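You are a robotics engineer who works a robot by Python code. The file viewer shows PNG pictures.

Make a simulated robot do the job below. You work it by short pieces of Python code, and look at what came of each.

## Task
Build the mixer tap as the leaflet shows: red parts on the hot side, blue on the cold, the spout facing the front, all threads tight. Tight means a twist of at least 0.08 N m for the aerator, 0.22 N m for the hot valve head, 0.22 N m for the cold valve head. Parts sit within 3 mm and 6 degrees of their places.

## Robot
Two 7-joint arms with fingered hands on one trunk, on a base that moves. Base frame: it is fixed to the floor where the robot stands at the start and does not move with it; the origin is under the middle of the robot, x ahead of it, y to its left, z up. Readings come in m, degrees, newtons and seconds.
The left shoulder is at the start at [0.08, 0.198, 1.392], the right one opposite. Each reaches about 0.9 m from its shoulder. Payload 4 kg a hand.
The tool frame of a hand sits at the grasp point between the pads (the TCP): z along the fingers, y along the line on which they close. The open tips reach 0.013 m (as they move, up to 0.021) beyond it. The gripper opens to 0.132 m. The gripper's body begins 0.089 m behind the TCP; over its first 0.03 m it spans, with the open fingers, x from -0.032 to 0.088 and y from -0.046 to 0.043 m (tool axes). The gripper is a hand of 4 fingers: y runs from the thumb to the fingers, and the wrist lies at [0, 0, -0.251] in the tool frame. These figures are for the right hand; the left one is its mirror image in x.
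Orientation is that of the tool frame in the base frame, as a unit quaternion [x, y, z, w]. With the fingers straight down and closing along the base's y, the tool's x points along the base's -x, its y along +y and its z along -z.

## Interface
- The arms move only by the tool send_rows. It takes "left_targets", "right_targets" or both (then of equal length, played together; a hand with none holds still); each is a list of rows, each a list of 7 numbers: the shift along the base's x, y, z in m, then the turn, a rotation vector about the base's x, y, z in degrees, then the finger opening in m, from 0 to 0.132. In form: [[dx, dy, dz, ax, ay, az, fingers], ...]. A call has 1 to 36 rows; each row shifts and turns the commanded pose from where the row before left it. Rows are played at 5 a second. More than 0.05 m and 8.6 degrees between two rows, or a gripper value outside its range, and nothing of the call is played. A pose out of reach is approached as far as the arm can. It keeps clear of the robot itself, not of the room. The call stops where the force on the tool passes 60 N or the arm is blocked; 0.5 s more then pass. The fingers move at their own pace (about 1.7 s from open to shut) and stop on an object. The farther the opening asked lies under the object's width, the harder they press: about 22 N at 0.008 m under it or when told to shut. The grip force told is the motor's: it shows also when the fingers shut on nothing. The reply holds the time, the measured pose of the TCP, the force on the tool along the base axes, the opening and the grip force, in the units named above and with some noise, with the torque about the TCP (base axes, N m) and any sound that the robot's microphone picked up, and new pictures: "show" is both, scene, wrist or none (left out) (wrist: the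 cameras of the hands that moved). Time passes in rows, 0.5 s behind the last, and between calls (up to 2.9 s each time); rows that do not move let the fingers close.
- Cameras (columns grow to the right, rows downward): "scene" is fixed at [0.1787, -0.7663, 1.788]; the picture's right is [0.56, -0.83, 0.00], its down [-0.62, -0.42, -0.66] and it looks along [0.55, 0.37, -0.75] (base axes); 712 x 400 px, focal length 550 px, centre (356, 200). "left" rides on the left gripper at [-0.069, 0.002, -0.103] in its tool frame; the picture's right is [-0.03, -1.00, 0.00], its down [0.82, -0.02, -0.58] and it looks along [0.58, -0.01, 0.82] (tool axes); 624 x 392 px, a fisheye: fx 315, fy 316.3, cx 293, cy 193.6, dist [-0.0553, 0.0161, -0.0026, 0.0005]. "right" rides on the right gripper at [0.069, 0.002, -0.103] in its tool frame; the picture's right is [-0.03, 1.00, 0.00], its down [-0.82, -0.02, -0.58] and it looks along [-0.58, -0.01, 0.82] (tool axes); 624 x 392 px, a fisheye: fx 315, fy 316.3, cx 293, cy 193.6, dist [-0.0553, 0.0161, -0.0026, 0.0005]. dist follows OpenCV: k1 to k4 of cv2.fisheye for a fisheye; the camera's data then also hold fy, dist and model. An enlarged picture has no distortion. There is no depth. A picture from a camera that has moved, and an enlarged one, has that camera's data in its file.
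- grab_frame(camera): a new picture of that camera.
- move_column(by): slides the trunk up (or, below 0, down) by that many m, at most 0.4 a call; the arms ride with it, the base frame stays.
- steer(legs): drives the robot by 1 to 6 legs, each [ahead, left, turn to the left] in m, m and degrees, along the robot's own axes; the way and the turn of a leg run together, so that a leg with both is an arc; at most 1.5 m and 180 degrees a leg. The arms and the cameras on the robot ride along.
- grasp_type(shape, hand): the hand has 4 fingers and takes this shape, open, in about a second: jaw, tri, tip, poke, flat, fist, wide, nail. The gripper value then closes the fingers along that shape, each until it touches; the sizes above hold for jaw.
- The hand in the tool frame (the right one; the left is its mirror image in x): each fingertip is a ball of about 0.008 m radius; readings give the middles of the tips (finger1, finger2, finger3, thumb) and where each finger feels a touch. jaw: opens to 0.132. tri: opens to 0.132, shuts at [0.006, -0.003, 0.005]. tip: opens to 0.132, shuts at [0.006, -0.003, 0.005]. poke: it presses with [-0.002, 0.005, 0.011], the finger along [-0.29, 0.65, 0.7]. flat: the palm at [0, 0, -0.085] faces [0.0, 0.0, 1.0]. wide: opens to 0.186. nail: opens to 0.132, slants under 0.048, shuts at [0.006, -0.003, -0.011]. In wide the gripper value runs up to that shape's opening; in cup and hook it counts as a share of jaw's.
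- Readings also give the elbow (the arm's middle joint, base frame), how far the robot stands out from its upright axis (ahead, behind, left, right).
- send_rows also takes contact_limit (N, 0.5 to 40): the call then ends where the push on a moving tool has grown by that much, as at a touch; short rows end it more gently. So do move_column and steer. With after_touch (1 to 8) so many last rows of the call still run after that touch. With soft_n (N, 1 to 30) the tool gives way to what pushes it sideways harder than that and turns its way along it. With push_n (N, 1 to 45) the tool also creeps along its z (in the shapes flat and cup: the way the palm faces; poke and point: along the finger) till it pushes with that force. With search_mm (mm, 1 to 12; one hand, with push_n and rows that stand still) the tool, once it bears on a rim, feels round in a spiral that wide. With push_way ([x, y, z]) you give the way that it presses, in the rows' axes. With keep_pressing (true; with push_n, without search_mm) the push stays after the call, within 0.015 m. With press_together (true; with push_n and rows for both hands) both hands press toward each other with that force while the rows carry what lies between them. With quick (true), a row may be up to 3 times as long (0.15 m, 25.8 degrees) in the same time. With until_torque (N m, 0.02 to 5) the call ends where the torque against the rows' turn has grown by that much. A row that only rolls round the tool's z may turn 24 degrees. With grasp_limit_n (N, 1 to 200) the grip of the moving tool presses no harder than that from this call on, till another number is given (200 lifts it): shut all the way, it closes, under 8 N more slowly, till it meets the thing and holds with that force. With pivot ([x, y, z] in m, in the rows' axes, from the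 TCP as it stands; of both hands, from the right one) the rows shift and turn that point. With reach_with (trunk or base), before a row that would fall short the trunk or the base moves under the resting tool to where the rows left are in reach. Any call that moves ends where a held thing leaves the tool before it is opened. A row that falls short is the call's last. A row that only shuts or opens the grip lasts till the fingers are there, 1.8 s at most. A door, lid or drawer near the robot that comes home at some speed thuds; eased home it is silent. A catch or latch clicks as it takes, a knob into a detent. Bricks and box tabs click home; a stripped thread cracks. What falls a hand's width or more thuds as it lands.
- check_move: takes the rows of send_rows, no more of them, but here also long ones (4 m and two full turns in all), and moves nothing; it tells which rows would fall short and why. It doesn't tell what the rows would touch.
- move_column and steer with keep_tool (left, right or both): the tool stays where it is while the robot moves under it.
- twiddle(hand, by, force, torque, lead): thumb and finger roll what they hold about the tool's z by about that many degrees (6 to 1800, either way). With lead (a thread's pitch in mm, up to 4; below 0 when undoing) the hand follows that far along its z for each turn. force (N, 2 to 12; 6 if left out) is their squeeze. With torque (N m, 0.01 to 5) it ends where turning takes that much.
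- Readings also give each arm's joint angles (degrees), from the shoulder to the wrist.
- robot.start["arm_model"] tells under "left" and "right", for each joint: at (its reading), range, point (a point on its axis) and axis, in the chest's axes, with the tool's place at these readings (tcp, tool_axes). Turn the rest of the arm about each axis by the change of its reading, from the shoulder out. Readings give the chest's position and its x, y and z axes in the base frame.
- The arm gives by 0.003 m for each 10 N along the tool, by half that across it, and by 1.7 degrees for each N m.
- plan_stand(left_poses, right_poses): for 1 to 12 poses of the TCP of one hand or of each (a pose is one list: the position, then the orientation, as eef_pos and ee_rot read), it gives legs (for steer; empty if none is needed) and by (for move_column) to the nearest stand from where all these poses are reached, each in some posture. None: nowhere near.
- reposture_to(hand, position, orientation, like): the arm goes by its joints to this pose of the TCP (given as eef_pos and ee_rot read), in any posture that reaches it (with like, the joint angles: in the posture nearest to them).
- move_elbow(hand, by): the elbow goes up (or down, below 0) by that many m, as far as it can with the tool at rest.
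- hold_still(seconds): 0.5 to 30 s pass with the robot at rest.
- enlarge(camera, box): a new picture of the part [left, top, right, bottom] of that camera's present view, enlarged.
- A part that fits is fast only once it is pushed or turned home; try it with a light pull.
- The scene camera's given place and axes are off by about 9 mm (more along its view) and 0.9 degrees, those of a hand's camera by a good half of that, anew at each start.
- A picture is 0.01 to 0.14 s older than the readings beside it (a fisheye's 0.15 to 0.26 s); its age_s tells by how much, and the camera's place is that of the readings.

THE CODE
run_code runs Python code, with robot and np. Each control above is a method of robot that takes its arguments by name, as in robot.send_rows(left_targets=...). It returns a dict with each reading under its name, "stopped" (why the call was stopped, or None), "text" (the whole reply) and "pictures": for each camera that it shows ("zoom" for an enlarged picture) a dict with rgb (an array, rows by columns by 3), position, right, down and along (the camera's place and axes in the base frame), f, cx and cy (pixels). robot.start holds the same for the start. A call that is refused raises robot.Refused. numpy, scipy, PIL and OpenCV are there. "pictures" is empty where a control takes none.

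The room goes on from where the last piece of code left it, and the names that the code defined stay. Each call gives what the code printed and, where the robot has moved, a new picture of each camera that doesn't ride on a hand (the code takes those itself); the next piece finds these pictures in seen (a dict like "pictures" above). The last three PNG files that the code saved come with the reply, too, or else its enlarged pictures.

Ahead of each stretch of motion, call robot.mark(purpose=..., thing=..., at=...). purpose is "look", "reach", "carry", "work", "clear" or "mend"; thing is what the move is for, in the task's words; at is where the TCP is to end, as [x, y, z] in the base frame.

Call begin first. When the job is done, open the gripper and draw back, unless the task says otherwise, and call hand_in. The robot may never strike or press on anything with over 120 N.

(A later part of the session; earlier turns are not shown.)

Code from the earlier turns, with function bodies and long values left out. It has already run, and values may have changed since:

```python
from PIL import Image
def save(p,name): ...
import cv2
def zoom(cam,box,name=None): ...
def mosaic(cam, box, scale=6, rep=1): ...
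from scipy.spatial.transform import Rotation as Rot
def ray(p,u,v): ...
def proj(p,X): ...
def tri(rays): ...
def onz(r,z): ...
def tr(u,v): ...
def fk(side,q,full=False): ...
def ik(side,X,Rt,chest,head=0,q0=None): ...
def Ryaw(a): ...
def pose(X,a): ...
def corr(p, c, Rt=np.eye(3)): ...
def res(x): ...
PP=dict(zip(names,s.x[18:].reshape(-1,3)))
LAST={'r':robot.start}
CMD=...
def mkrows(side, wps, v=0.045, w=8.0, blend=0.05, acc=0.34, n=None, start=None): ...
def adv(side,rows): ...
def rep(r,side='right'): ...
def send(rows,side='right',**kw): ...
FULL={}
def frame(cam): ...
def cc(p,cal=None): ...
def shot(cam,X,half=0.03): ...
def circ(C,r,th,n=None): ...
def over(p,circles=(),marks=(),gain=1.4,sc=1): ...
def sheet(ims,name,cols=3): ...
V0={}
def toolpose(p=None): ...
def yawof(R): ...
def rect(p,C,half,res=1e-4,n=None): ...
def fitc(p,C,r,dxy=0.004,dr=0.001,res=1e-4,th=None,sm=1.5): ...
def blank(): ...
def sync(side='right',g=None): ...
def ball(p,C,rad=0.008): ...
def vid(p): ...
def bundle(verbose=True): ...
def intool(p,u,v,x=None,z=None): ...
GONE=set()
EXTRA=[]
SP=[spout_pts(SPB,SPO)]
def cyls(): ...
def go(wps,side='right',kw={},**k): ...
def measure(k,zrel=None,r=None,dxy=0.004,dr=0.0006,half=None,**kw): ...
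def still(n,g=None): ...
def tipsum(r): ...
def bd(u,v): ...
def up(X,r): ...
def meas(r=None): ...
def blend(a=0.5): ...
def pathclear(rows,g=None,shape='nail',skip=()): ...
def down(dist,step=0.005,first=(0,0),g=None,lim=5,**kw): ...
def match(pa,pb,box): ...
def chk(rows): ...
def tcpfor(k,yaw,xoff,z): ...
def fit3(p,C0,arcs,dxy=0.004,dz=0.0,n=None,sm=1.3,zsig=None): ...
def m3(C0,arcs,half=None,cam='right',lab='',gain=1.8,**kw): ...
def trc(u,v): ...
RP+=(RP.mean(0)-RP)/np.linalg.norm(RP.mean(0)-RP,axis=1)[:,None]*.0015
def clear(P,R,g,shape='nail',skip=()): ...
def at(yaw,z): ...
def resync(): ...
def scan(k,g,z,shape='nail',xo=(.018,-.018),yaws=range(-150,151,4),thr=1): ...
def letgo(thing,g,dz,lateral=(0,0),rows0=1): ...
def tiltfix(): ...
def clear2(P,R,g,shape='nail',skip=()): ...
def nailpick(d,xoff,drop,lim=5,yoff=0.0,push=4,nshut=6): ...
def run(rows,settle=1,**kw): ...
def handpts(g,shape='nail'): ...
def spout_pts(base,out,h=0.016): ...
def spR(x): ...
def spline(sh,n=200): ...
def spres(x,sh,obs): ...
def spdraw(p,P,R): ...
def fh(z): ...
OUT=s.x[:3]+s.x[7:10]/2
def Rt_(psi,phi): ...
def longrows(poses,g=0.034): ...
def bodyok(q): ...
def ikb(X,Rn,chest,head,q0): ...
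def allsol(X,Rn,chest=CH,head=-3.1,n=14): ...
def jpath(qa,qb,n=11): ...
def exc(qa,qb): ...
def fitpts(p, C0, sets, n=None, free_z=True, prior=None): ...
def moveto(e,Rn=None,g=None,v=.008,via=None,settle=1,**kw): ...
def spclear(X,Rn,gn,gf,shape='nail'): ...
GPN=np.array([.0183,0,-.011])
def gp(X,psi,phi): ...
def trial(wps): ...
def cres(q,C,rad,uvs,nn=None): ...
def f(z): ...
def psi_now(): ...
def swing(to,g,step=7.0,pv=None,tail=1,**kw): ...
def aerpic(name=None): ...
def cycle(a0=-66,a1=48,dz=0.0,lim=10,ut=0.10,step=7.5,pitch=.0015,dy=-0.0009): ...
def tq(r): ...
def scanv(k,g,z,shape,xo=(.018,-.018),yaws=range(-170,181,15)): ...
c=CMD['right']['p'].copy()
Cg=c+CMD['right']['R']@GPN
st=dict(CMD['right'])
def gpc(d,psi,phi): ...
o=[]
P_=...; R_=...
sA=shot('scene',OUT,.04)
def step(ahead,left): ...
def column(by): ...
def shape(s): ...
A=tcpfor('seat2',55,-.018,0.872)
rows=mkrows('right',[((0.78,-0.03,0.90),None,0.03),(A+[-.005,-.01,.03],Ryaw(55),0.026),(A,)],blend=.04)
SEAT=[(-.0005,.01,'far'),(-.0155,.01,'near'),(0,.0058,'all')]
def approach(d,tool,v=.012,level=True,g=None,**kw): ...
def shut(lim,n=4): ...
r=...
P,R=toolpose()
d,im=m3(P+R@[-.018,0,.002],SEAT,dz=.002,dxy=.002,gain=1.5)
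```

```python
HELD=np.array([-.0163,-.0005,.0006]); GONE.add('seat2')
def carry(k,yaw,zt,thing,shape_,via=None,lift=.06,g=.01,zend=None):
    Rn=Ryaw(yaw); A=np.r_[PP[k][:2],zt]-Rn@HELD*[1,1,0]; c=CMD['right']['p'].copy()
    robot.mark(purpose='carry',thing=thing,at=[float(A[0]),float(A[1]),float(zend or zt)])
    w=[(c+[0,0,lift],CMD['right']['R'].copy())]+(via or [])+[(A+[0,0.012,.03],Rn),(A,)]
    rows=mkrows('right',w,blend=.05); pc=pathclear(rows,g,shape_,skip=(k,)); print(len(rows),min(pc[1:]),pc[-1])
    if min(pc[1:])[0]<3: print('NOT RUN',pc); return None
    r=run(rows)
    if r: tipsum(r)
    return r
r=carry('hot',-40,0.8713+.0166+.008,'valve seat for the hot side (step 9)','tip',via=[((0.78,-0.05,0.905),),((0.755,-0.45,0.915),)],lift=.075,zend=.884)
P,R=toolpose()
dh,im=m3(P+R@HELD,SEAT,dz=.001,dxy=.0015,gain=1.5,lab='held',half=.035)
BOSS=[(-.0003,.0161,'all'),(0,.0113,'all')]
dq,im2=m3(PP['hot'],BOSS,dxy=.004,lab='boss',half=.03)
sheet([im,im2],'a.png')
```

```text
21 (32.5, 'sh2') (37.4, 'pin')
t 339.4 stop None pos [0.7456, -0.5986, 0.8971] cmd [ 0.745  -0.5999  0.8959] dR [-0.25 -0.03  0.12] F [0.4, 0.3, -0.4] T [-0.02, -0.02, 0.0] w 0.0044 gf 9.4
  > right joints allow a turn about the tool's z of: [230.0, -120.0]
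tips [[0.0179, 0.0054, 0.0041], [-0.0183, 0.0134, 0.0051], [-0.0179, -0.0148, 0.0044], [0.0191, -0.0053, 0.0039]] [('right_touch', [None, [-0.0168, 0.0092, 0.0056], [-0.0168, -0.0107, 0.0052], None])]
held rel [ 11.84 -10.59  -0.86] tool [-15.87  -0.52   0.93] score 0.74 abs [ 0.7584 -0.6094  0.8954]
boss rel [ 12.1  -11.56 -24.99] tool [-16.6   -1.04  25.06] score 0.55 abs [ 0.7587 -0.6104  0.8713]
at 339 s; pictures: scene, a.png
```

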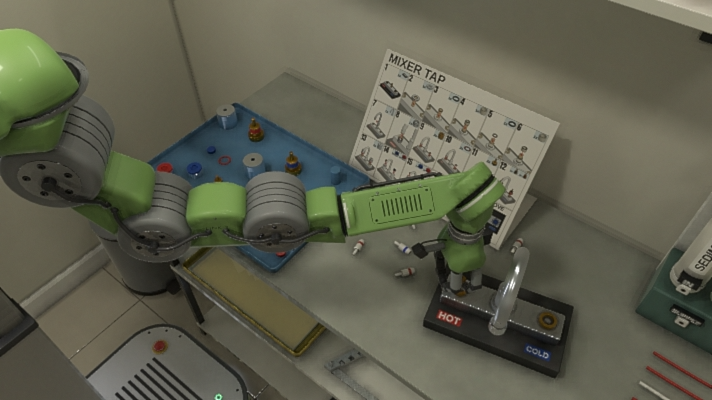

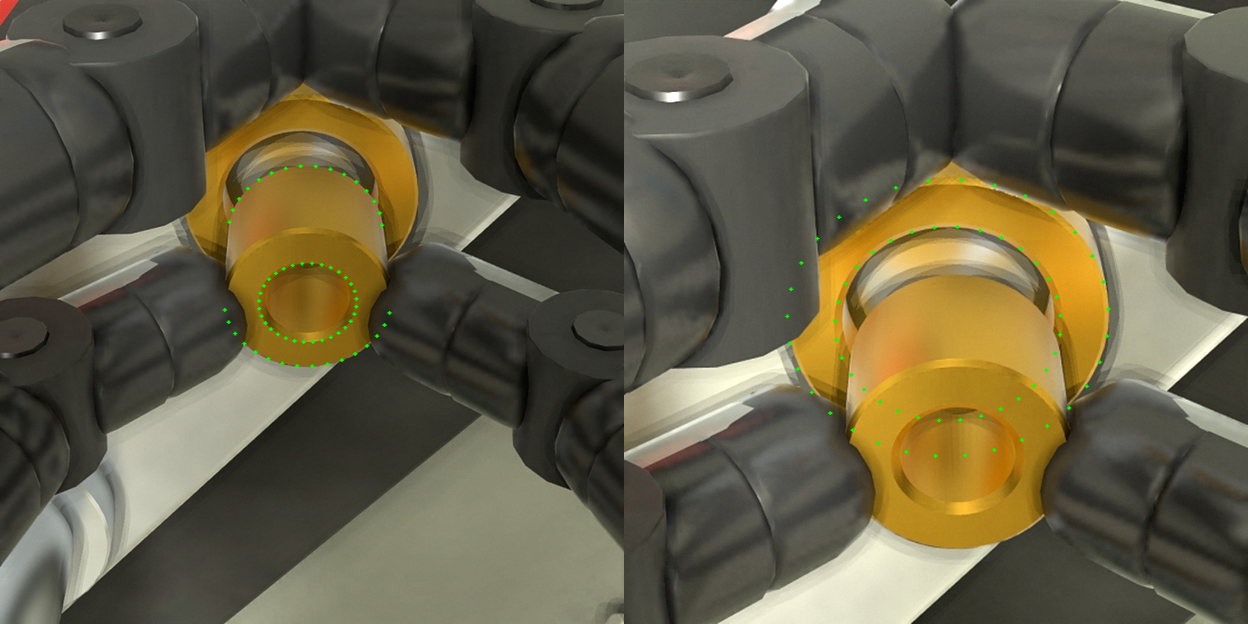

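```python
z0=meas()[2]; r=down(0.018,step=0.003,first=(dq-dh)[:2],lim=4,soft_n=2); tipsum(r); P,R=toolpose(); print('went',z0-meas()[2])
sheet([over(shot('right',P+R@HELD-[0,0,.008],0.025),gain=1.5),over(shot('scene',PP['hot'],0.035),gain=1.8)[:,44:668]],'a.png')
```

```text
t 341.4 stop stopped in row 7 (right hand): the force on the tool changed by as much as was asked; the commanded pose now lies on the row's line, as far along as the tool got pos [0.7463, -0.5998, 0.8827] cmd [ 0.7458 -0.6003  0.8783] dR [-0.25 -0.03  0.12] F [-0.6, -0.4, 2.2] T [-0.04, 0.02, 0.0] w 0.0045 gf 9.1
  > right joints allow a turn about the tool's z of: [230.0, -120.0]
  > stopped in row 7 (right hand): the force on the tool changed by as much as was asked; the commanded pose now lies on the row's line, as far along as the tool got
tips [[0.0179, 0.0054, 0.0041], [-0.0183, 0.0134, 0.0051], [-0.0179, -0.0148, 0.0044], [0.0191, -0.0053, 0.0039]] [('right_touch', [None, [-0.0167, 0.0086, 0.0062], [-0.0177, -0.0091, 0.0058], None])]
went 0.014362106978396683
at 341 s; pictures: scene, a.png
```

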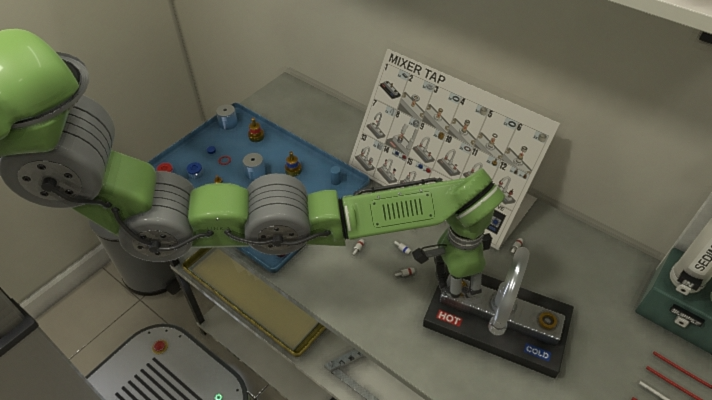

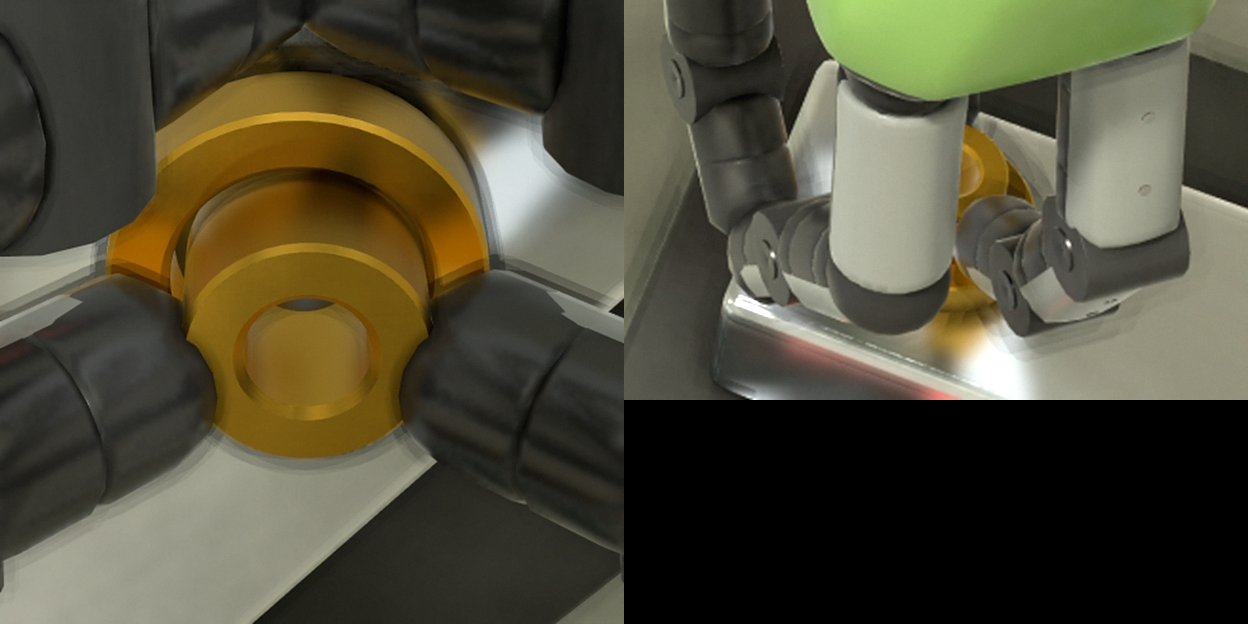

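```python
robot.mark(purpose='work',thing='valve seat for the hot side (step 9), press home',at=[float(x) for x in CMD['right']['p']])
z0=meas()[2]; r=down(0.005,step=0.001,lim=7); tipsum(r); P,R=toolpose(); print('went',z0-meas()[2])
d,im=m3(P+R@HELD,[(-.0005,.01,'far',50),(0,.0095,'near',60),(0,.0058,'all')],dz=.001,dxy=.0015,gain=1.5,lab='held',half=.025)
d2,im2=m3(P+d-[0,0,.010],[(0,.0156,'near',70),(0,.0113,'near',70)],dxy=.002,lab='boss',half=.025)
Image.fromarray(im2).save('a.png')
```

```text
t 343.3 stop stopped in row 5 (right hand): the force on the tool changed by as much as was asked; the commanded pose now lies on the row's line, as far along as the tool got pos [0.7468, -0.6003, 0.8826] cmd [ 0.7458 -0.6003  0.8773] dR [-0.51 -0.06  0.23] F [-0.9, 0.3, 2.0] T [-0.03, -0.03, 0.01] w 0.0049 gf 9.0
  > right joints allow a turn about the tool's z of: [230.0, -120.0]
  > stopped in row 5 (right hand): the force on the tool changed by as much as was asked; the commanded pose now lies on the row's line, as far along as the tool got
tips [[0.0179, 0.0054, 0.0041], [-0.0183, 0.0134, 0.0051], [-0.0179, -0.0148, 0.0044], [0.0191, -0.0053, 0.0039]] [('right_touch', [None, [-0.0169, 0.0091, 0.0067], [-0.0166, -0.0109, 0.0054], None])]
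went 0.0002087719465259097
held rel [ 12.68 -11.63  -2.64] tool [-17.16  -0.82   2.81] score 0.66 abs [ 0.7598 -0.6124  0.879 ]
boss rel [ 10.71 -10.78 -12.64] tool [-15.01  -1.4   12.79] score 0.81 abs [ 0.7578 -0.6116  0.869 ]
at 343 s; pictures: scene, a.png
```

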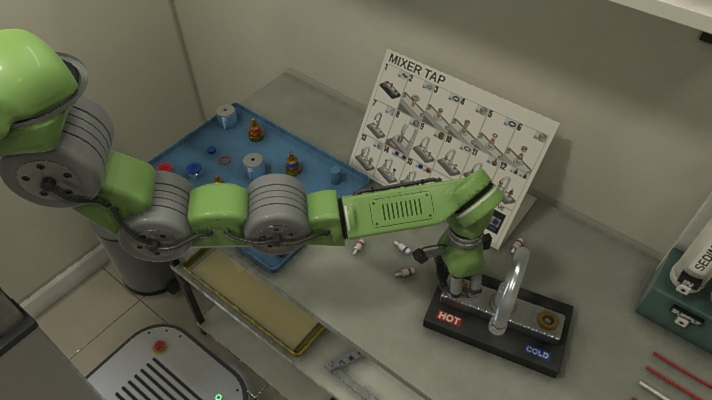

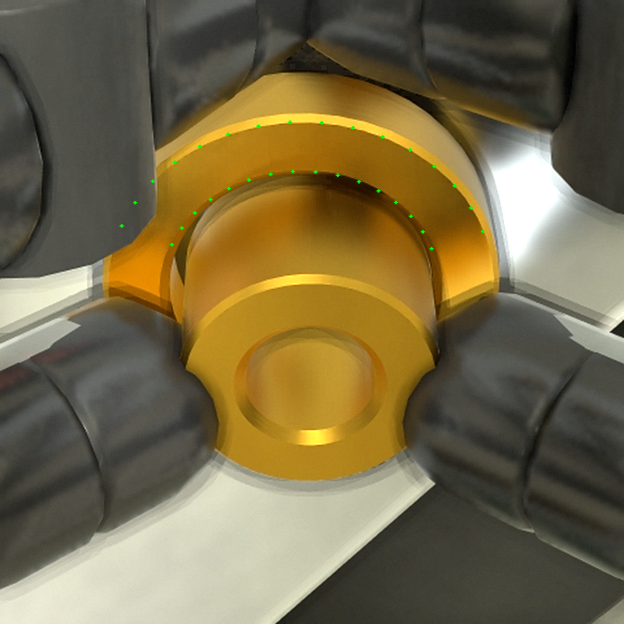

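```python
r=letgo('valve seat for the hot side (step 9)',0.028,0.035); P,R=toolpose()
d2,im2=m3(PP['hot'],[(0,.0156,'near',80),(0,.0113,'near',70)],dxy=.003,lab='boss',half=.025)
d,im=m3(P+d2+[0,0,.010],[(-.0005,.01,'far',80),(0,.0095,'near',80),(0,.0058,'all')],dxy=.003,lab='seat top',half=.025)
sheet([im,over(shot('scene',PP['hot'],0.035),[(PP['hot']+[0,0,.01],.01)],gain=1.8)[:,44:668]],'a.png')
```

```text
t 345.2 stop None pos [0.7462, -0.6011, 0.9174] cmd [ 0.7469 -0.6006  0.9171] dR [-0.4  -0.1   0.23] F [0.1, 0.2, -0.3] T [0.04, 0.02, 0.01] w 0.0284 gf 0.1
  > right joints allow a turn about the tool's z of: [230.0, -120.0]
boss rel [ 10.42 -10.2  -44.76] tool [-14.18  -0.98  44.89] score 0.72 abs [ 0.7585 -0.6109  0.8713]
seat top rel [  9.54  -8.91 -34.76] tool [-12.75  -0.59  34.87] score 0.58 abs [ 0.7577 -0.6096  0.8813]
at 345 s; pictures: scene, a.png
```

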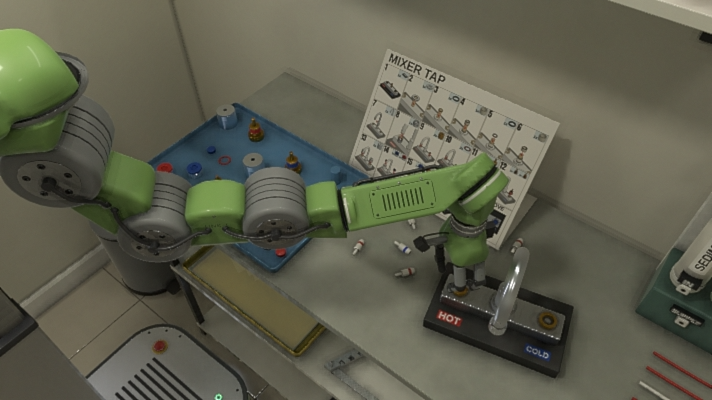

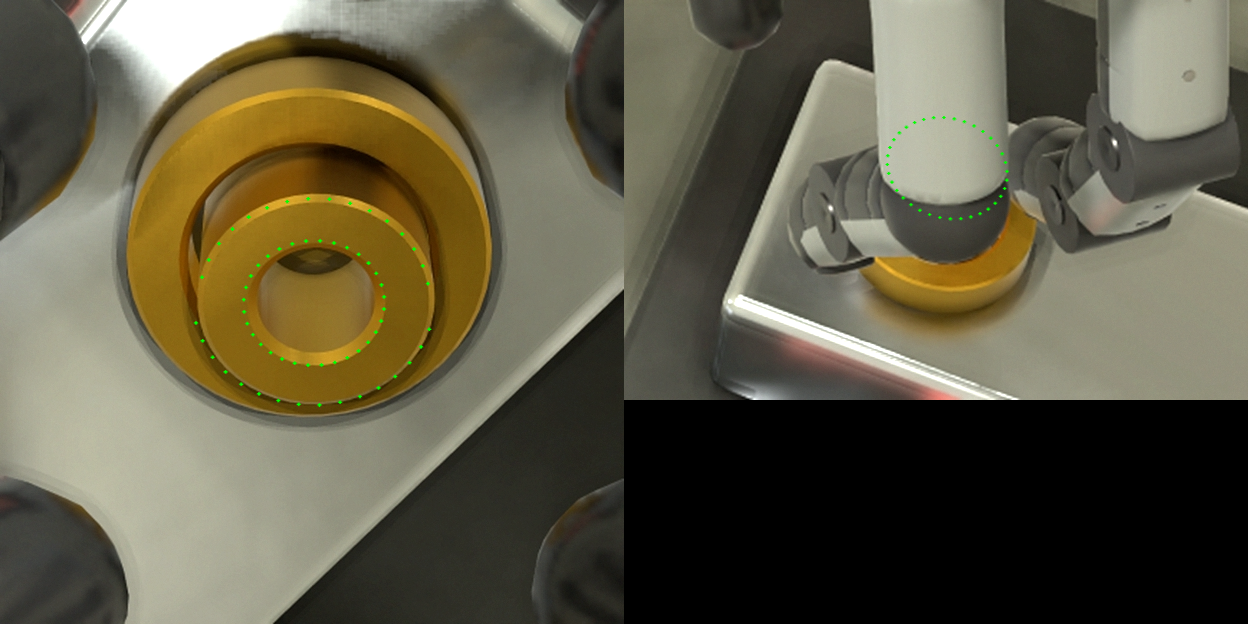

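```python
EXTRA.append(('hotseat',PP['hot']+[0,0,.008],.01))
def reach(k,yaw,xoff,z,g,thing,shape_,via=None,zend=None,above=.04):
    A=tcpfor(k,yaw,xoff,z); robot.mark(purpose='reach',thing=thing,at=[float(A[0]),float(A[1]),float(zend or z)])
    w=list(via or [])+[(A+[0,-.008,above],Ryaw(yaw),g),(A,)]
    rows=mkrows('right',w,blend=.05); pc=pathclear(rows,None,shape_,skip=(k,)); print(len(rows),min(pc[1:]),pc[-1])
    if min(pc[1:])[0]<2: print('NOT RUN',pc); return None
    return run(rows)
r=reach('seat1',6,.018,0.85,.028,'valve seat for the cold side (step 9)','tip',via=[((0.75,-0.40,0.915),)],zend=.824); P,R=toolpose()
d,im=m3(PP['seat1'],SEAT,dz=.003,dxy=.004,gain=1.5)
sheet([im,over(shot('scene',PP['hot'],0.035),[(PP['hot']+[0,0,.008],.01),(PP['hot'],.016)],gain=1.8)[:,44:668]],'a.png')
```

```text
13 (25.2, 'p4') (25.2, 'p4')
t 348.9 stop None pos [0.7048, -0.1548, 0.8467] cmd [ 0.7076 -0.1535  0.85  ] dR [-0.22 -0.13  0.19] F [-0.7, 0.3, -0.1] T [-0.01, -0.01, 0.0] w 0.0285 gf 0.1
  > right joints allow a turn about the tool's z of: [220.0, -150.0]
 rel [-17.35  -1.27 -26.25] tool [17.46  0.69 26.19] score 0.85 abs [ 0.6877 -0.1551  0.8222]
at 349 s; pictures: scene, a.png
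```

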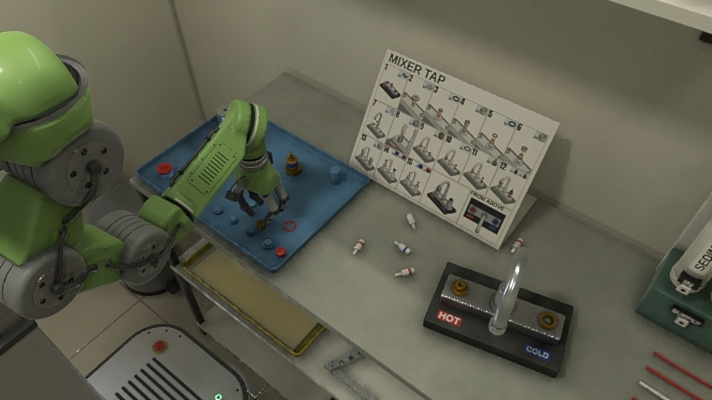

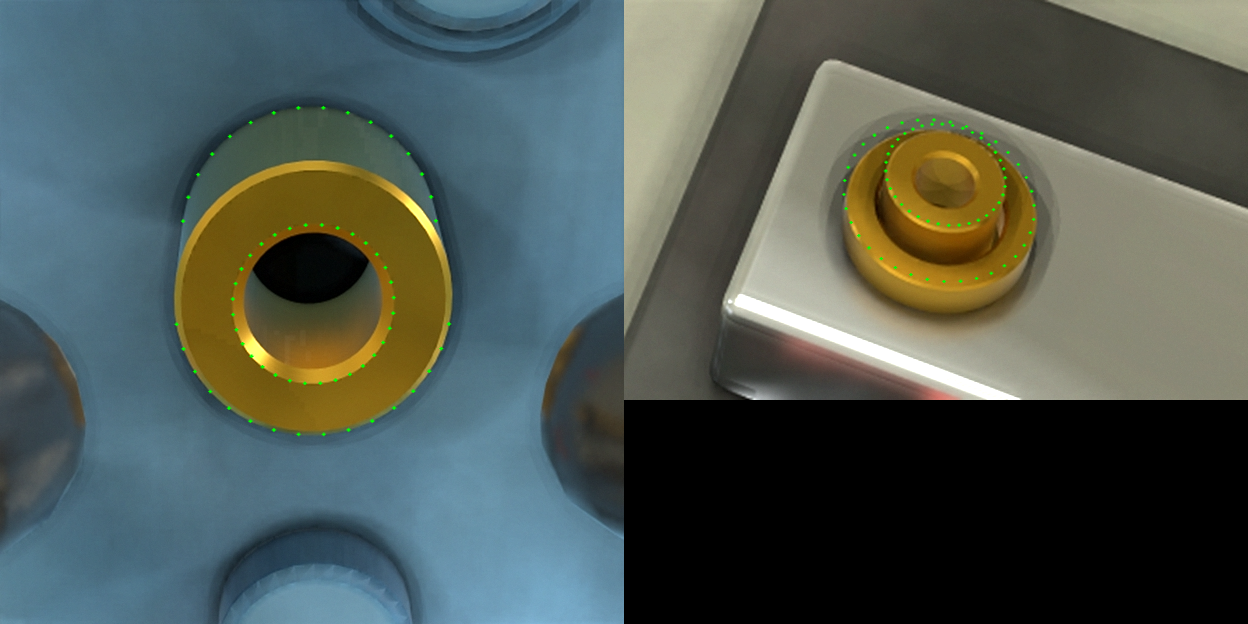

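```python
r=approach(d,[.0185,0,0.002],contact_limit=5)
if not r['stopped']: r=shut(9)
P,R=toolpose(); dh,im=m3(P+R@[.0185,0,.002],SEAT,dz=.002,dxy=.002,gain=1.5); HELD=R.T@dh; GONE.add('seat1')
robot.mark(purpose='carry',thing='valve seat for the cold side (step 9)',at=[0.803,-0.783,0.884])
c=CMD['right']['p'].copy()
r=run(mkrows('right',[(c+[0,0,.06],),((0.83,-0.30,0.98),Ryaw(-5))],blend=.05),settle=0)
r=step(0.0,-0.21)
def armclear(q=None,chest=None,head=None):
    r=LAST['r']; q=r['right_joint angles'] if q is None else q; ch=np.array(r['chest position']) if chest is None else chest
    Rc=Rot.from_euler('z',-3.2 if head is None else head,degrees=True).as_matrix(); pp=ch+fk('right',q,True)[2]@Rc.T
    seg=np.linspace(pp[3],pp[5],40); return round(1000*(np.linalg.norm(seg[:,None]-SP[0][None],axis=2).min()-.011-.036))
def predarm(rows):
    q=np.array(LAST['r']['right_joint angles']); ch=np.array(LAST['r']['chest position']); P_=CMD['right']['p'].copy();R_=CMD['right']['R'].copy();o=[]
    for w in rows:
        P_=P_+w[:3];R_=Rot.from_rotvec(np.radians(w[3:6])).as_matrix()@R_; q,e=ikb(P_,R_,ch,-3.2,q); o.append(armclear(q,ch))
    return o,q.round(0)
Rn=Ryaw(-15); A=np.r_[PP['cold'][:2],.8713+.016+HELD[2]+.008]-Rn@HELD*[1,1,0]
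rows=mkrows('right',[((0.835,-0.66,1.035),),((0.83,-0.79,1.02),Rn),(A+[0.005,-.008,.04],),(A,)],blend=.05)
print(pathclear(rows,.015,'tip',('cold',)),predarm(rows+[[0,0,-.016,0,0,0,0]])); print(robot.check_move(right_targets=rows+[[0,0,-.03,0,0,0,0]])['text'].split('\n')[0]); Image.fromarray(im[::2,::2]).save('a.png')
```

```text
t 350.3 stop None pos [0.7063, -0.1522, 0.8243] cmd [ 0.7073 -0.1532  0.8245] dR [-0.22 -0.13  0.19] F [-0.4, 0.1, 0.3] T [0.0, 0.01, 0.0] w 0.0285 gf 0.1
  > right joints allow a turn about the tool's z of: [220.0, -140.0]
t 352.0 stop None pos [0.7064, -0.152, 0.8247] cmd [ 0.7073 -0.1532  0.8245] dR [-0.22 -0.13  0.19] F [-0.7, 1.0, 0.4] T [0.05, 0.0, 0.02] w 0.0118 gf 9.4
  > right joints allow a turn about the tool's z of: [220.0, -140.0]
tips [[0.0173, 0.0148, 0.0049], [-0.0183, 0.0104, 0.0059], [-0.0178, -0.0093, 0.0046], [0.0196, -0.015, 0.0052]] [('right_touch', [[0.0195, 0.0099, 0.005], [-0.0161, 0.0092, 0.0138], [-0.0144, -0.0064, 0.0139], [0.0178, -0.0097, 0.0055]])]
 rel [-18.04  -2.38  -1.99] tool [18.2  -0.44  1.93] score 0.79 abs [ 0.6885 -0.1557  0.8227]
t 354.2 stop None pos [0.8289, -0.2995, 0.9791] cmd [ 0.83 -0.3   0.98] dR [-0.12 -0.11  0.41] F [0.2, -0.8, -0.3] T [-0.02, -0.01, 0.0] w 0.0113 gf 8.7
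  > right joints allow a turn about the tool's z of: [220.0, -140.0]
base [0.2977, -0.185, -3.0] chest [0.2984, -0.1864, 1.3035] None [ 0.8193 -0.5121  0.9782]
[(103.6, 'spoutarch'), (78.7, 'spoutarch'), (47.1, 'spoutarch'), (29.7, 'spoutarch'), (22.1, 'spoutarch'), (28.3, 'spoutarch'), (42.5, 'spoutarch'), (40.8, 'spoutarch'), (32.4, 'spoutarch'), (26.4, 'spoutarch'), (23.0, 'spoutarch')] ([201, 190, 176, 167, 156, 143, 134, 108, 71, 47, 35, 23], array([  39.,   43.,   24.,   27.,   38., -115.,  -79.]))
every row is in reach
at 356 s; pictures: scene, a.png
```

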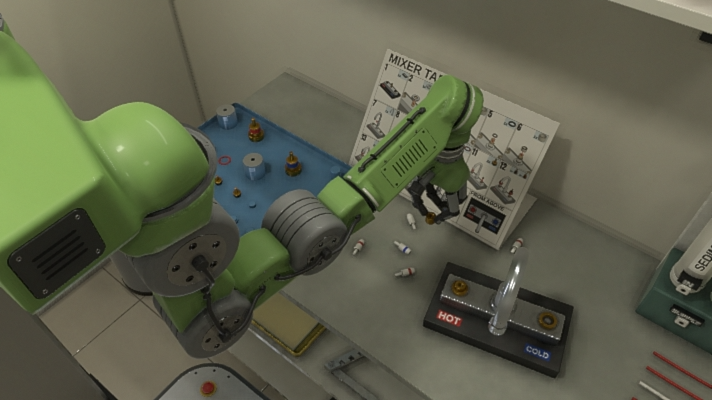

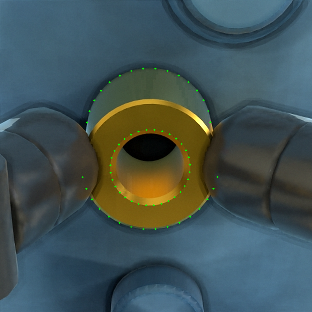

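```python
import inspect
r=run(rows); tipsum(r); print('arm',armclear(),r['right_joint angles'])
P,R=toolpose()
dh,i1=m3(P+R@HELD,SEAT,lab='held',dz=.003,dxy=.003)
dq,i2=m3(PP['cold'],BOSS,dxy=.005,dz=.003,lab='boss')
print('diff',((dq-dh)*1000).round(1))
sheet([i1,i2],'a.png',2)
```

```text
t 360.0 stop None pos [0.8028, -0.7811, 0.8978] cmd [ 0.8032 -0.7823  0.8972] dR [-0.27 -0.31  0.07] F [-0.2, 0.2, -0.1] T [0.0, 0.03, 0.0] w 0.0113 gf 9.1
  > right joints allow a turn about the tool's z of: [250.0, -100.0]
tips [[0.0173, 0.0148, 0.0049], [-0.0178, 0.0065, 0.0043], [-0.018, -0.0032, 0.0034], [0.0195, -0.0149, 0.0044]] [('right_touch', [[0.0192, 0.0087, 0.0043], None, None, [0.0178, -0.0097, 0.0048]])]
arm 36 [39.2, 39.7, 30.4, 27.0, 40.5, -119.2, -76.8]
held rel [-17.44   4.15  -1.98] tool [17.94 -0.45  1.87] score 0.79 abs [ 0.7864 -0.7756  0.8956]
boss rel [-15.83   1.65 -31.24] tool [15.92 -2.39 31.15] score 0.59 abs [ 0.788  -0.7781  0.8664]
diff [  1.6  -2.5 -29.3]
at 360 s; pictures: scene, a.png
```

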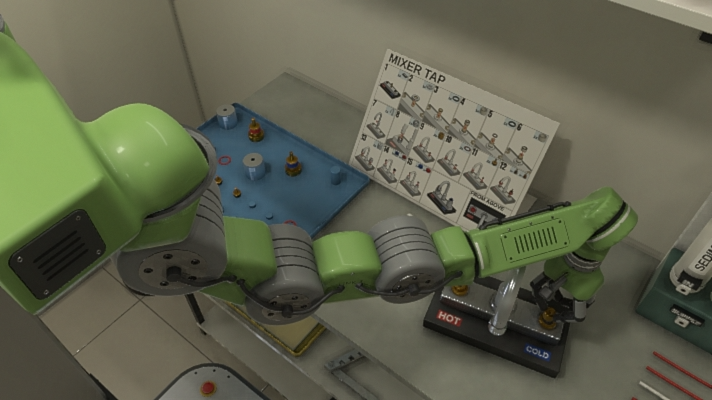

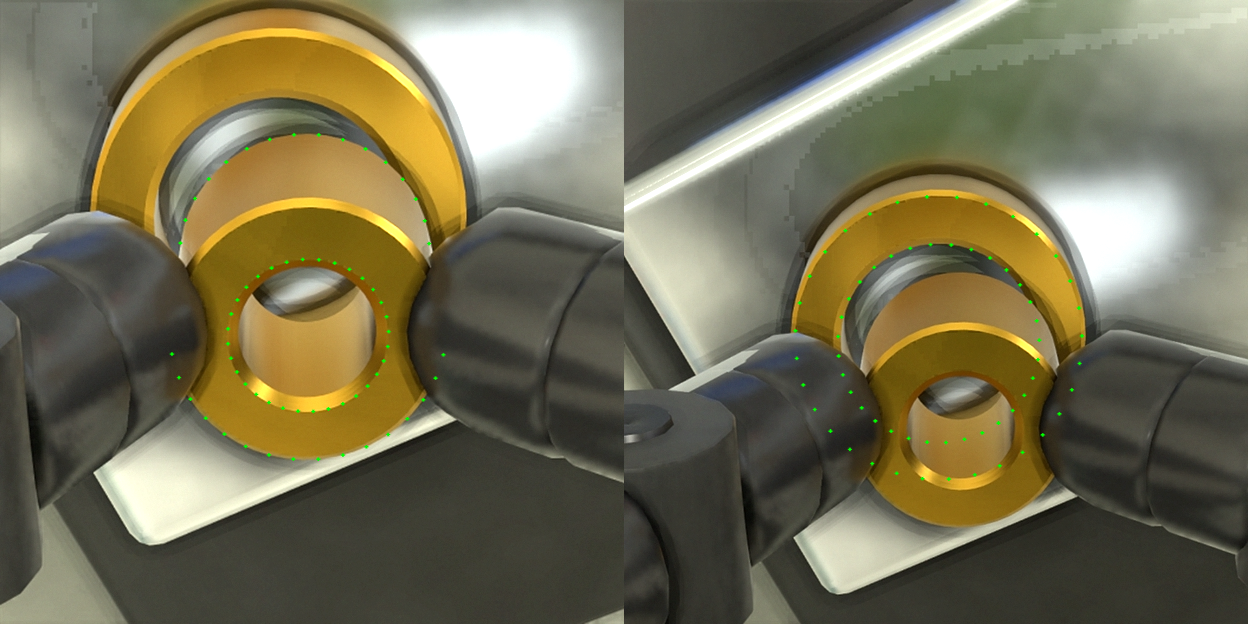

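```python
p=shot('right',PP['cold'],.024)
q=cc(p)
def radprof(p,C,rs=np.arange(.008,.019,.0001),angs=None,gain=1):
    q=cc(p); g=p['rgb'].astype(np.float32); o=[]
    for a in angs:
        X=C+np.c_[rs*np.cos(np.radians(a)),rs*np.sin(np.radians(a)),0*rs]; uv=proj(q,X)
        o.append(cv2.remap(g,(uv[:,0]-.5).astype('f4')[None],(uv[:,1]-.5).astype('f4')[None],cv2.INTER_LINEAR)[0])
    return np.array(o)
def ortho(p,C,half=.022,n=660,gain=1.6,rings=()):
    q=cc(p); P,R=toolpose(p); s=np.linspace(-half,half,n); A,B=np.meshgrid(s,s)
    ey=R[:,1]*[1,1,0]; ey/=np.linalg.norm(ey); ex=np.cross(ey,[0,0,-1.])
    X=C+A[...,None]*ey+B[...,None]*ex; uv=proj(q,X.reshape(-1,3)).reshape(n,n,2)
    im=cv2.remap(p['rgb'],(uv[...,0]-.5).astype('f4'),(uv[...,1]-.5).astype('f4'),cv2.INTER_CUBIC); im=(im*float(gain)).clip(0,255).astype('uint8')
    for r_ in rings:
        for a in np.radians(np.arange(0,360,10)): cv2.circle(im,(int(((r_*np.cos(a)/half+1)/2*(n-1))*16),int(((r_*np.sin(a)/half+1)/2*(n-1))*16)),20,(0,255,0),-1,cv2.LINE_AA,4)
    return im
cam=np.array(p['position']); Cb=P+dq
C1=cam+(Cb-cam)*(0.8713-cam[2])/(Cb[2]-cam[2])
print(C1,R.T@(C1-P))
sheet([ortho(p,C1,rings=(.016,.0105)),over(p,gain=1.6)],'a.png',2)
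```

```text
[ 0.7861 -0.7775  0.8713] [ 0.0179 -0.0022  0.0262]
at 360 s; pictures: a.png
```

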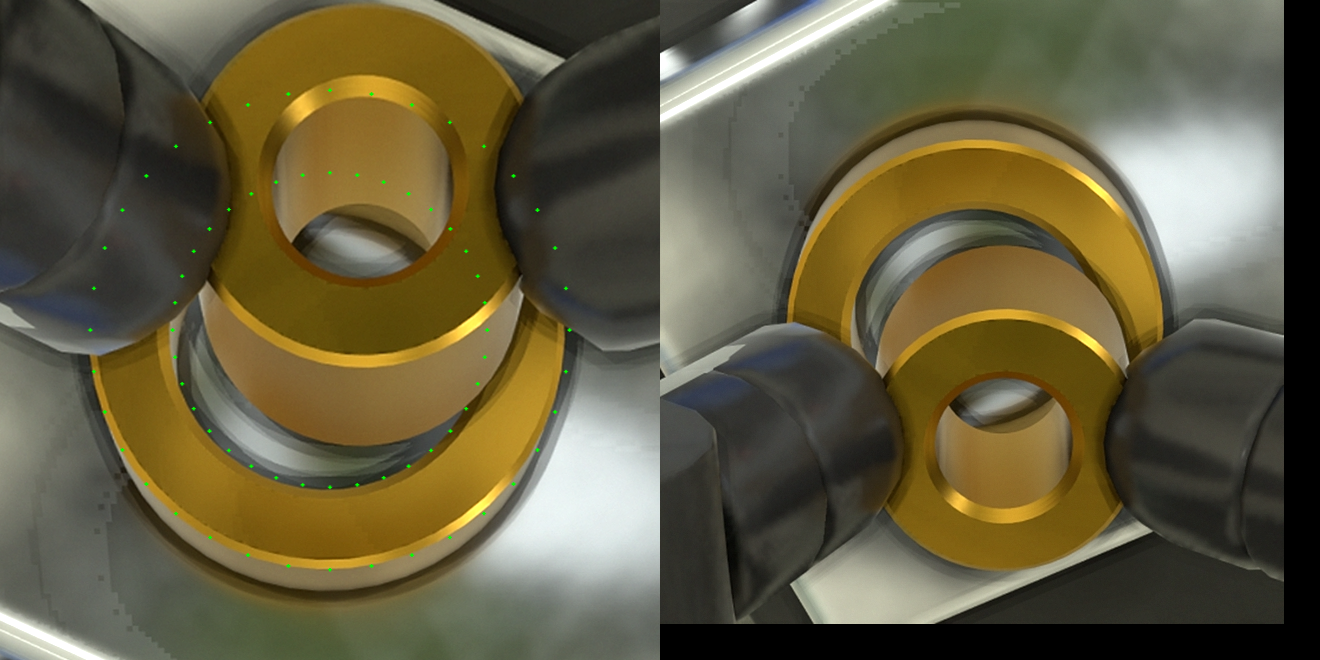

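```python
e=(C1-P)-dh; print(e)
r=down(0.019,step=.003,first=e[:2],lim=4,soft_n=2); tipsum(r); print('arm',armclear())
P,R=toolpose()
dh,i1=m3(P+R@HELD,SEAT[::2],lab='held',dz=.003,dxy=.003)
p=shot('right',PP['cold'],.026)
sheet([i1,ortho(p,np.r_[(P+dh)[:2],.8713],rings=(.016,))],'a.png',2)
```

```text
[-0.0003 -0.0018 -0.0243]
t 362.0 stop stopped in row 8 (right hand): the force on the tool changed by as much as was asked; the commanded pose now lies on the row's line, as far along as the tool got pos [0.8028, -0.7822, 0.885] cmd [ 0.803  -0.7832  0.8785] dR [-0.14 -0.21  0.05] F [0.2, -0.9, -0.8] T [-0.02, -0.01, 0.02] w 0.0113 gf 8.8
  > right joints allow a turn about the tool's z of: [250.0, -90.0]
  > stopped in row 8 (right hand): the force on the tool changed by as much as was asked; the commanded pose now lies on the row's line, as far along as the tool got
tips [[0.0177, 0.0148, 0.0043], [-0.0178, 0.0065, 0.0043], [-0.018, -0.0032, 0.0034], [0.0188, -0.0164, 0.0052]] [('right_touch', [[0.0183, 0.0086, 0.0056], None, None, [0.0178, -0.0101, 0.0044]])]
arm 27
held rel [-16.96   3.75  -2.82] tool [17.37 -0.74  2.74] score 0.86 abs [ 0.7862 -0.7782  0.8807]
at 362 s; pictures: scene, a.png
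```

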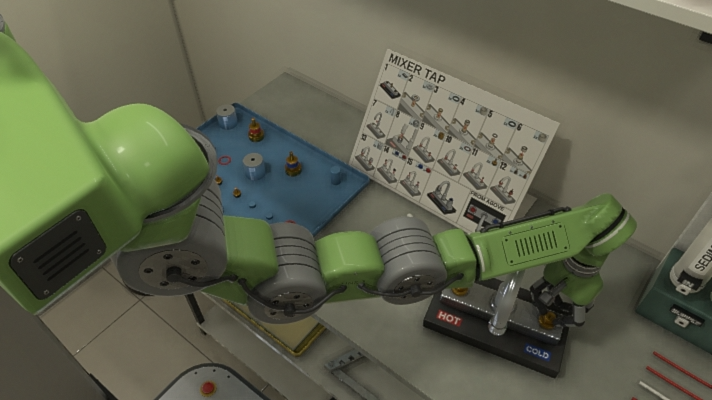

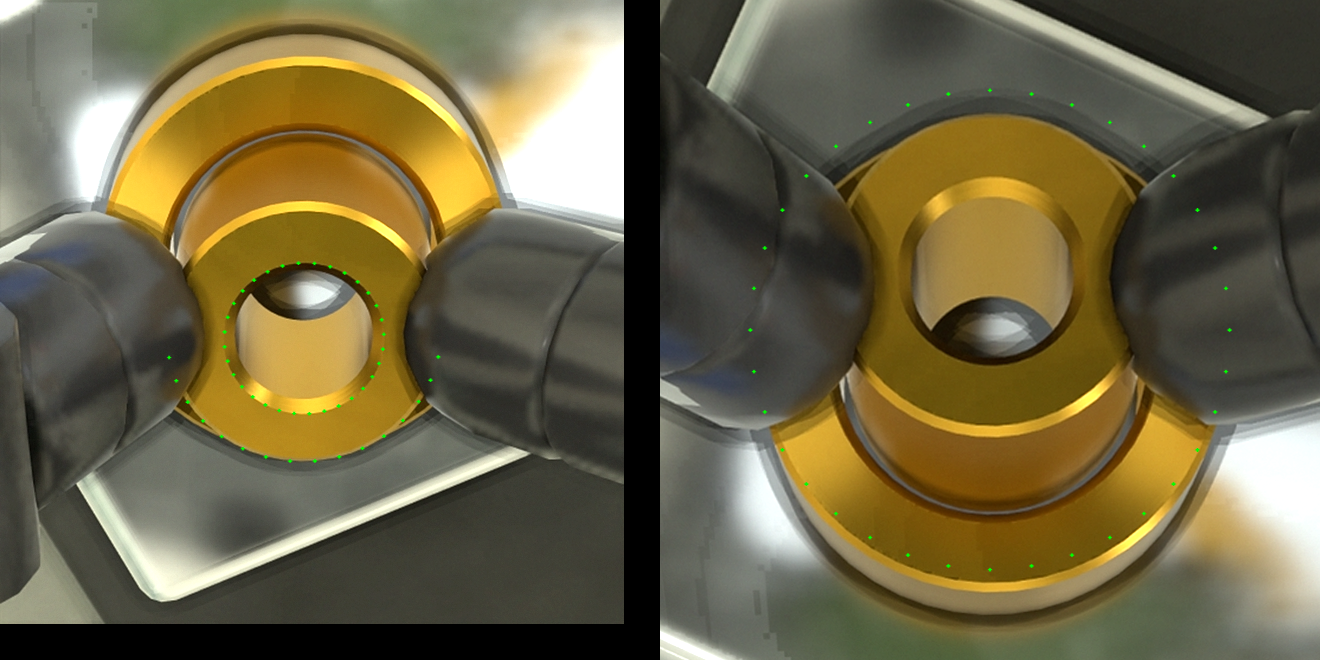

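```python
r=letgo('cold valve seat',0.028,0.035)
r=None
frame('right');P,R=toolpose()
ds,i1=m3(PP['cold']+[0,0,.008],[(-0.0005,0.01,'all'),(0,0.0058,'all')],lab='seat',dz=.002,dxy=.004,half=.026)
p=shot('right',PP['cold'],.026)
sheet([i1,ortho(p,np.r_[(P+ds)[:2],(P+ds)[2]-.008],rings=(.016,))],'a.png',2)
EXTRA.append(('coldseat',PP['cold']+[0,0,.008],.01))
```

```text
t 364.1 stop None pos [0.8026, -0.7834, 0.9213] cmd [ 0.803  -0.7821  0.9193] dR [-0.26 -0.2   0.05] F [0.1, 0.3, -1.3] T [0.0, 0.02, -0.02] w 0.0273 gf 0.2
  > right joints allow a turn about the tool's z of: [250.0, -100.0]
seat rel [-17.23   4.4  -40.93] tool [18.04 -0.1  40.81] score 0.99 abs [ 0.7856 -0.7782  0.8795]
at 364 s; pictures: scene, a.png
```

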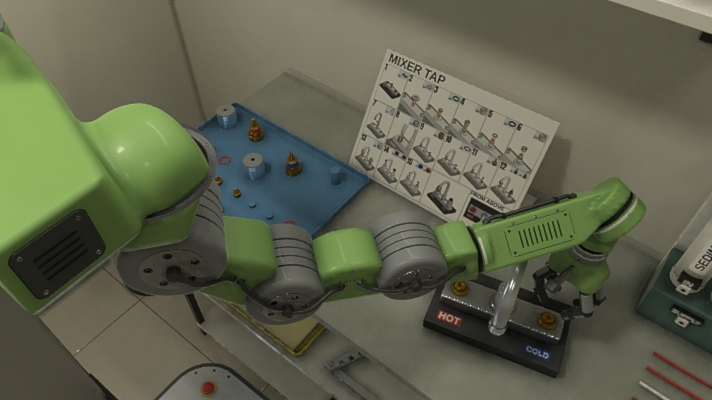

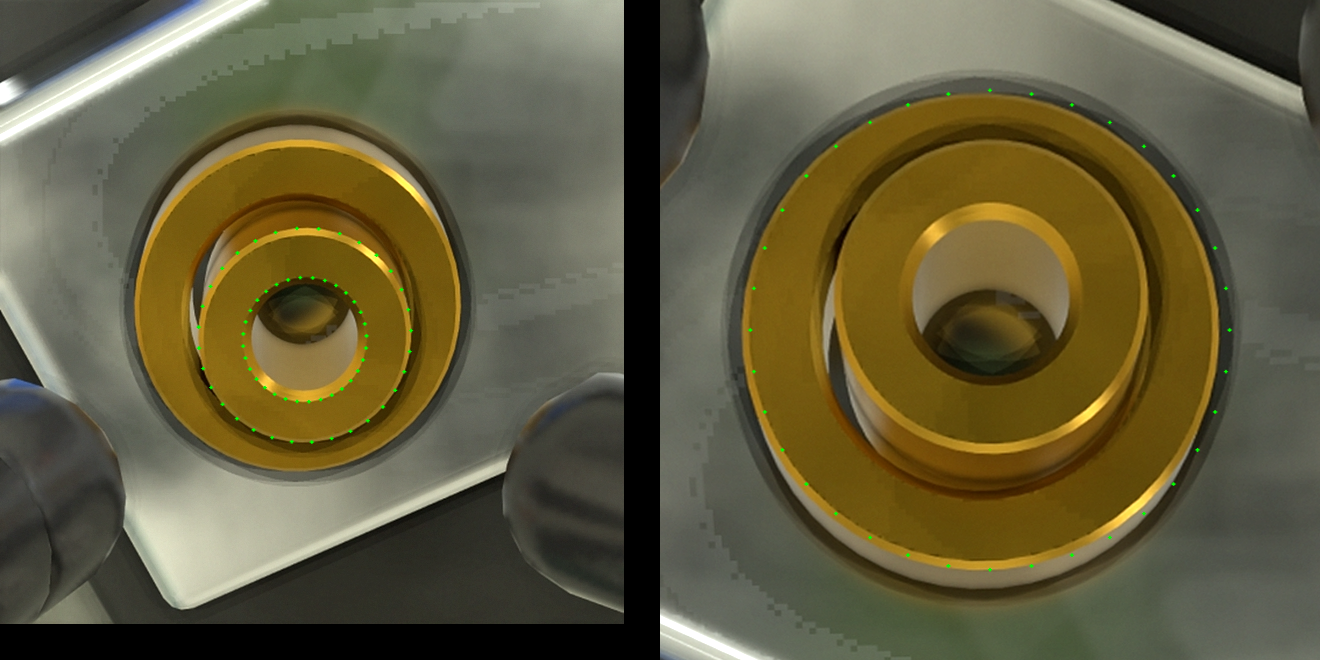

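```python
scan('w1',.042,.801,'nail')
scanv('cold',.042,.868,'nail',yaws=range(-100,71,10))
scan('w2',.042,.801,'nail')
scanv('hot',.042,.868,'nail',yaws=range(-130,101,10))
print(yawof(CMD['right']['R']),LAST['r']['right_joint angles'],LAST['r']['chest position'])
sheet([V0['scene','w1']['rgb'],V0['scene','w2']['rgb']],'a.png',2) if ('scene','w1') in V0 else blank()
```

```text
w1 nail 0.018 [(2.4, 'rim', -78), (1.7, 'p6', 22)]
w1 nail -0.018 [(2.4, 'rim', 102)]
cold 0.018 [(-100, 8), (-90, 2), (-80, 1), (-70, 3), (-60, 9), (-50, 11), (-40, 11), (-30, 11), (-20, 11), (-10, 5), (0, -1), (10, -3), (20, 0), (30, -8), (40, -12), (50, -9), (60, 1), (70, 10)]
cold -0.018 [(-100, -1), (-90, -15), (-80, -24), (-70, -12), (-60, 2), (-50, 9), (-40, 0), (-30, -10), (-20, -12), (-10, -7), (0, -1), (10, -3), (20, 0), (30, 6), (40, 11), (50, 11), (60, 11), (70, 11)]
w2 nail 0.018 [(10.7, 'j2', -70)]
w2 nail -0.018 [(10.7, 'j2', 110)]
hot 0.018 [(-130, -9), (-120, 0), (-110, 10), (-100, 11), (-90, 11), (-80, 11), (-70, 11), (-60, 11), (-50, 9), (-40, 0), (-30, -10), (-20, -12), (-10, -7), (0, -1), (10, -4), (20, -1), (30, 6), (40, 11), (50, 11), (60, 11), (70, 11), (80, 8), (90, 3), (100, 0)]
hot -0.018 [(-130, 11), (-120, 11), (-110, 11), (-100, 11), (-90, 11), (-80, 11), (-70, 11), (-60, 11), (-50, 11), (-40, 11), (-30, 11), (-20, 11), (-10, 5), (0, -1), (10, -4), (20, -1), (30, -8), (40, -12), (50, -9), (60, 0), (70, 10), (80, 1), (90, -13), (100, -24)]
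-15.0 [39.4, 40.1, 33.4, 25.8, 42.4, -122.5, -75.1] [0.2989, -0.1854, 1.3013]
at 364 s; pictures: a.png
```

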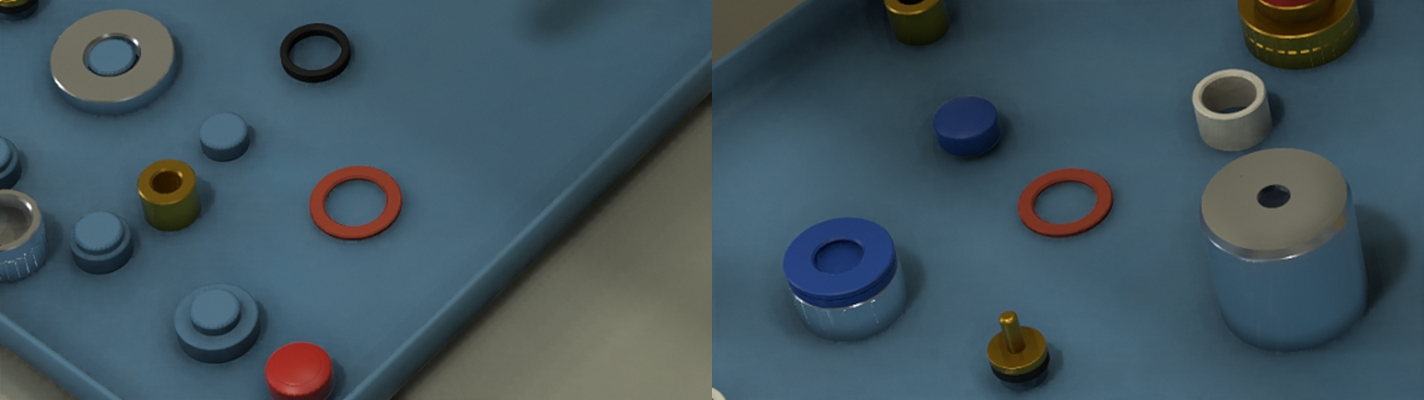

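```python
for xo in (.018,-.018):
    for g in (.040,.031):
        print(xo,g,[(a,)+clear(tcpfor('w1',a,xo,.801),Ryaw(a),g,'nail',('w1',)) for a in range(-130,131,10)])
i=np.linalg.norm(RP[:,:2]-PP['w1'][:2],axis=1); print(RP[i.argmin()],i.min())
h=handpts(.04); print(h[:80:4].round(4))
```

```text
0.018 0.04 [(-130, -7.9, 'rim'), (-120, -4.0, 'rim'), (-110, -1.1, 'cr'), (-100, -3.7, 'cr'), (-90, -1.7, 'p5'), (-80, 2.3, 'p5'), (-70, -2.1, 'rim'), (-60, -6.7, 'rim'), (-50, -9.4, 'rim'), (-40, -10.2, 'rim'), (-30, -9.5, 'rim'), (-20, -7.0, 'rim'), (-10, -2.8, 'rim'), (0, -2.1, 'p6'), (10, -1.9, 'p6'), (20, 0.8, 'p6'), (30, -1.6, 'p6'), (40, -5.2, 'p6'), (50, -7.1, 'p6'), (60, -6.7, 'p6'), (70, -1.2, 'p6'), (80, -2.3, 'p5'), (90, -1.7, 'p5'), (100, 1.1, 'p5'), (110, -3.9, 'p5'), (120, -5.0, 'p5'), (130, -7.2, 'p6')]
0.018 0.031 [(-130, -5.3, 'rim'), (-120, -2.1, 'rim'), (-110, 0.4, 'cr'), (-100, -0.4, 'cr'), (-90, 1.1, 'p5'), (-80, 4.7, 'p5'), (-70, -0.4, 'rim'), (-60, -4.3, 'rim'), (-50, -6.5, 'rim'), (-40, -7.0, 'rim'), (-30, -5.8, 'rim'), (-20, -3.0, 'rim'), (-10, 0.6, 'p6'), (0, -1.4, 'p6'), (10, -1.2, 'p6'), (20, 1.7, 'p6'), (30, -1.0, 'p6'), (40, -3.4, 'p6'), (50, -5.8, 'p6'), (60, -6.1, 'p6'), (70, -2.3, 'p6'), (80, 0.5, 'p5'), (90, 1.1, 'p5'), (100, 3.5, 'p5'), (110, -3.1, 'p5'), (120, -4.4, 'p5'), (130, -6.3, 'p6')]
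-0.018 0.04 [(-130, -7.1, 'p6'), (-120, -6.7, 'p6'), (-110, -1.2, 'p6'), (-100, -2.3, 'p5'), (-90, -1.7, 'p5'), (-80, 1.1, 'p5'), (-70, -3.9, 'p5'), (-60, -5.0, 'p5'), (-50, -7.2, 'p6'), (-40, -7.1, 'p6'), (-30, -4.3, 'p6'), (-20, -1.3, 'cr'), (-10, -0.4, 'p6'), (0, -2.1, 'p6'), (10, -5.7, 'rim'), (20, -8.8, 'rim'), (30, -10.2, 'rim'), (40, -9.9, 'rim'), (50, -7.9, 'rim'), (60, -4.0, 'rim'), (70, -1.1, 'cr'), (80, -3.7, 'cr'), (90, -1.7, 'p5'), (100, 2.3, 'p5'), (110, -2.1, 'rim'), (120, -6.7, 'rim'), (130, -9.4, 'rim')]
-0.018 0.031 [(-130, -5.8, 'p6'), (-120, -6.1, 'p6'), (-110, -2.3, 'p6'), (-100, 0.5, 'p5'), (-90, 1.1, 'p5'), (-80, 3.5, 'p5'), (-70, -3.1, 'p5'), (-60, -4.4, 'p5'), (-50, -6.3, 'p6'), (-40, -5.4, 'p6'), (-30, -2.7, 'p6'), (-20, 0.1, 'p6'), (-10, 0.6, 'p6'), (0, -1.4, 'p6'), (10, -1.5, 'rim'), (20, -5.0, 'rim'), (30, -6.8, 'rim'), (40, -6.9, 'rim'), (50, -5.3, 'rim'), (60, -2.1, 'rim'), (70, 0.4, 'cr'), (80, -0.4, 'cr'), (90, 1.1, 'p5'), (100, 4.7, 'p5'), (110, -0.4, 'rim'), (120, -4.3, 'rim'), (130, -6.5, 'rim')]
[ 0.7222 -0.2693  0.822 ] 0.06263892268630751
[[ 0.018   0.028  -0.011   0.008 ]
 [ 0.018   0.0312 -0.0125  0.0081]
 [ 0.018   0.0343 -0.014   0.0082]
 [ 0.018   0.0375 -0.0155  0.0084]
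 [ 0.018   0.0407 -0.017   0.0085]
 [ 0.018   0.0407 -0.017   0.0085]
 [ 0.018   0.0428 -0.0179  0.0091]
 [ 0.018   0.0449 -0.0189  0.0098]
 [ 0.018   0.047  -0.0199  0.0104]
 [ 0.018   0.0491 -0.0209  0.011 ]
 [ 0.018   0.0491 -0.0209  0.011 ]
 [ 0.018   0.0517 -0.0286  0.0112]
 [ 0.018   0.0543 -0.0363  0.0115]
 [ 0.018   0.0569 -0.044   0.0118]
 [ 0.018   0.0595 -0.0517  0.012 ]
 [ 0.018   0.0595 -0.0517  0.012 ]
 [ 0.018   0.0534 -0.0613  0.0125]
 [ 0.018   0.0473 -0.0709  0.013 ]
 [ 0.018   0.0411 -0.0804  0.0135]
 [ 0.018   0.035  -0.09    0.014 ]]
at 364 s; pictures: none, as the robot has not moved
```

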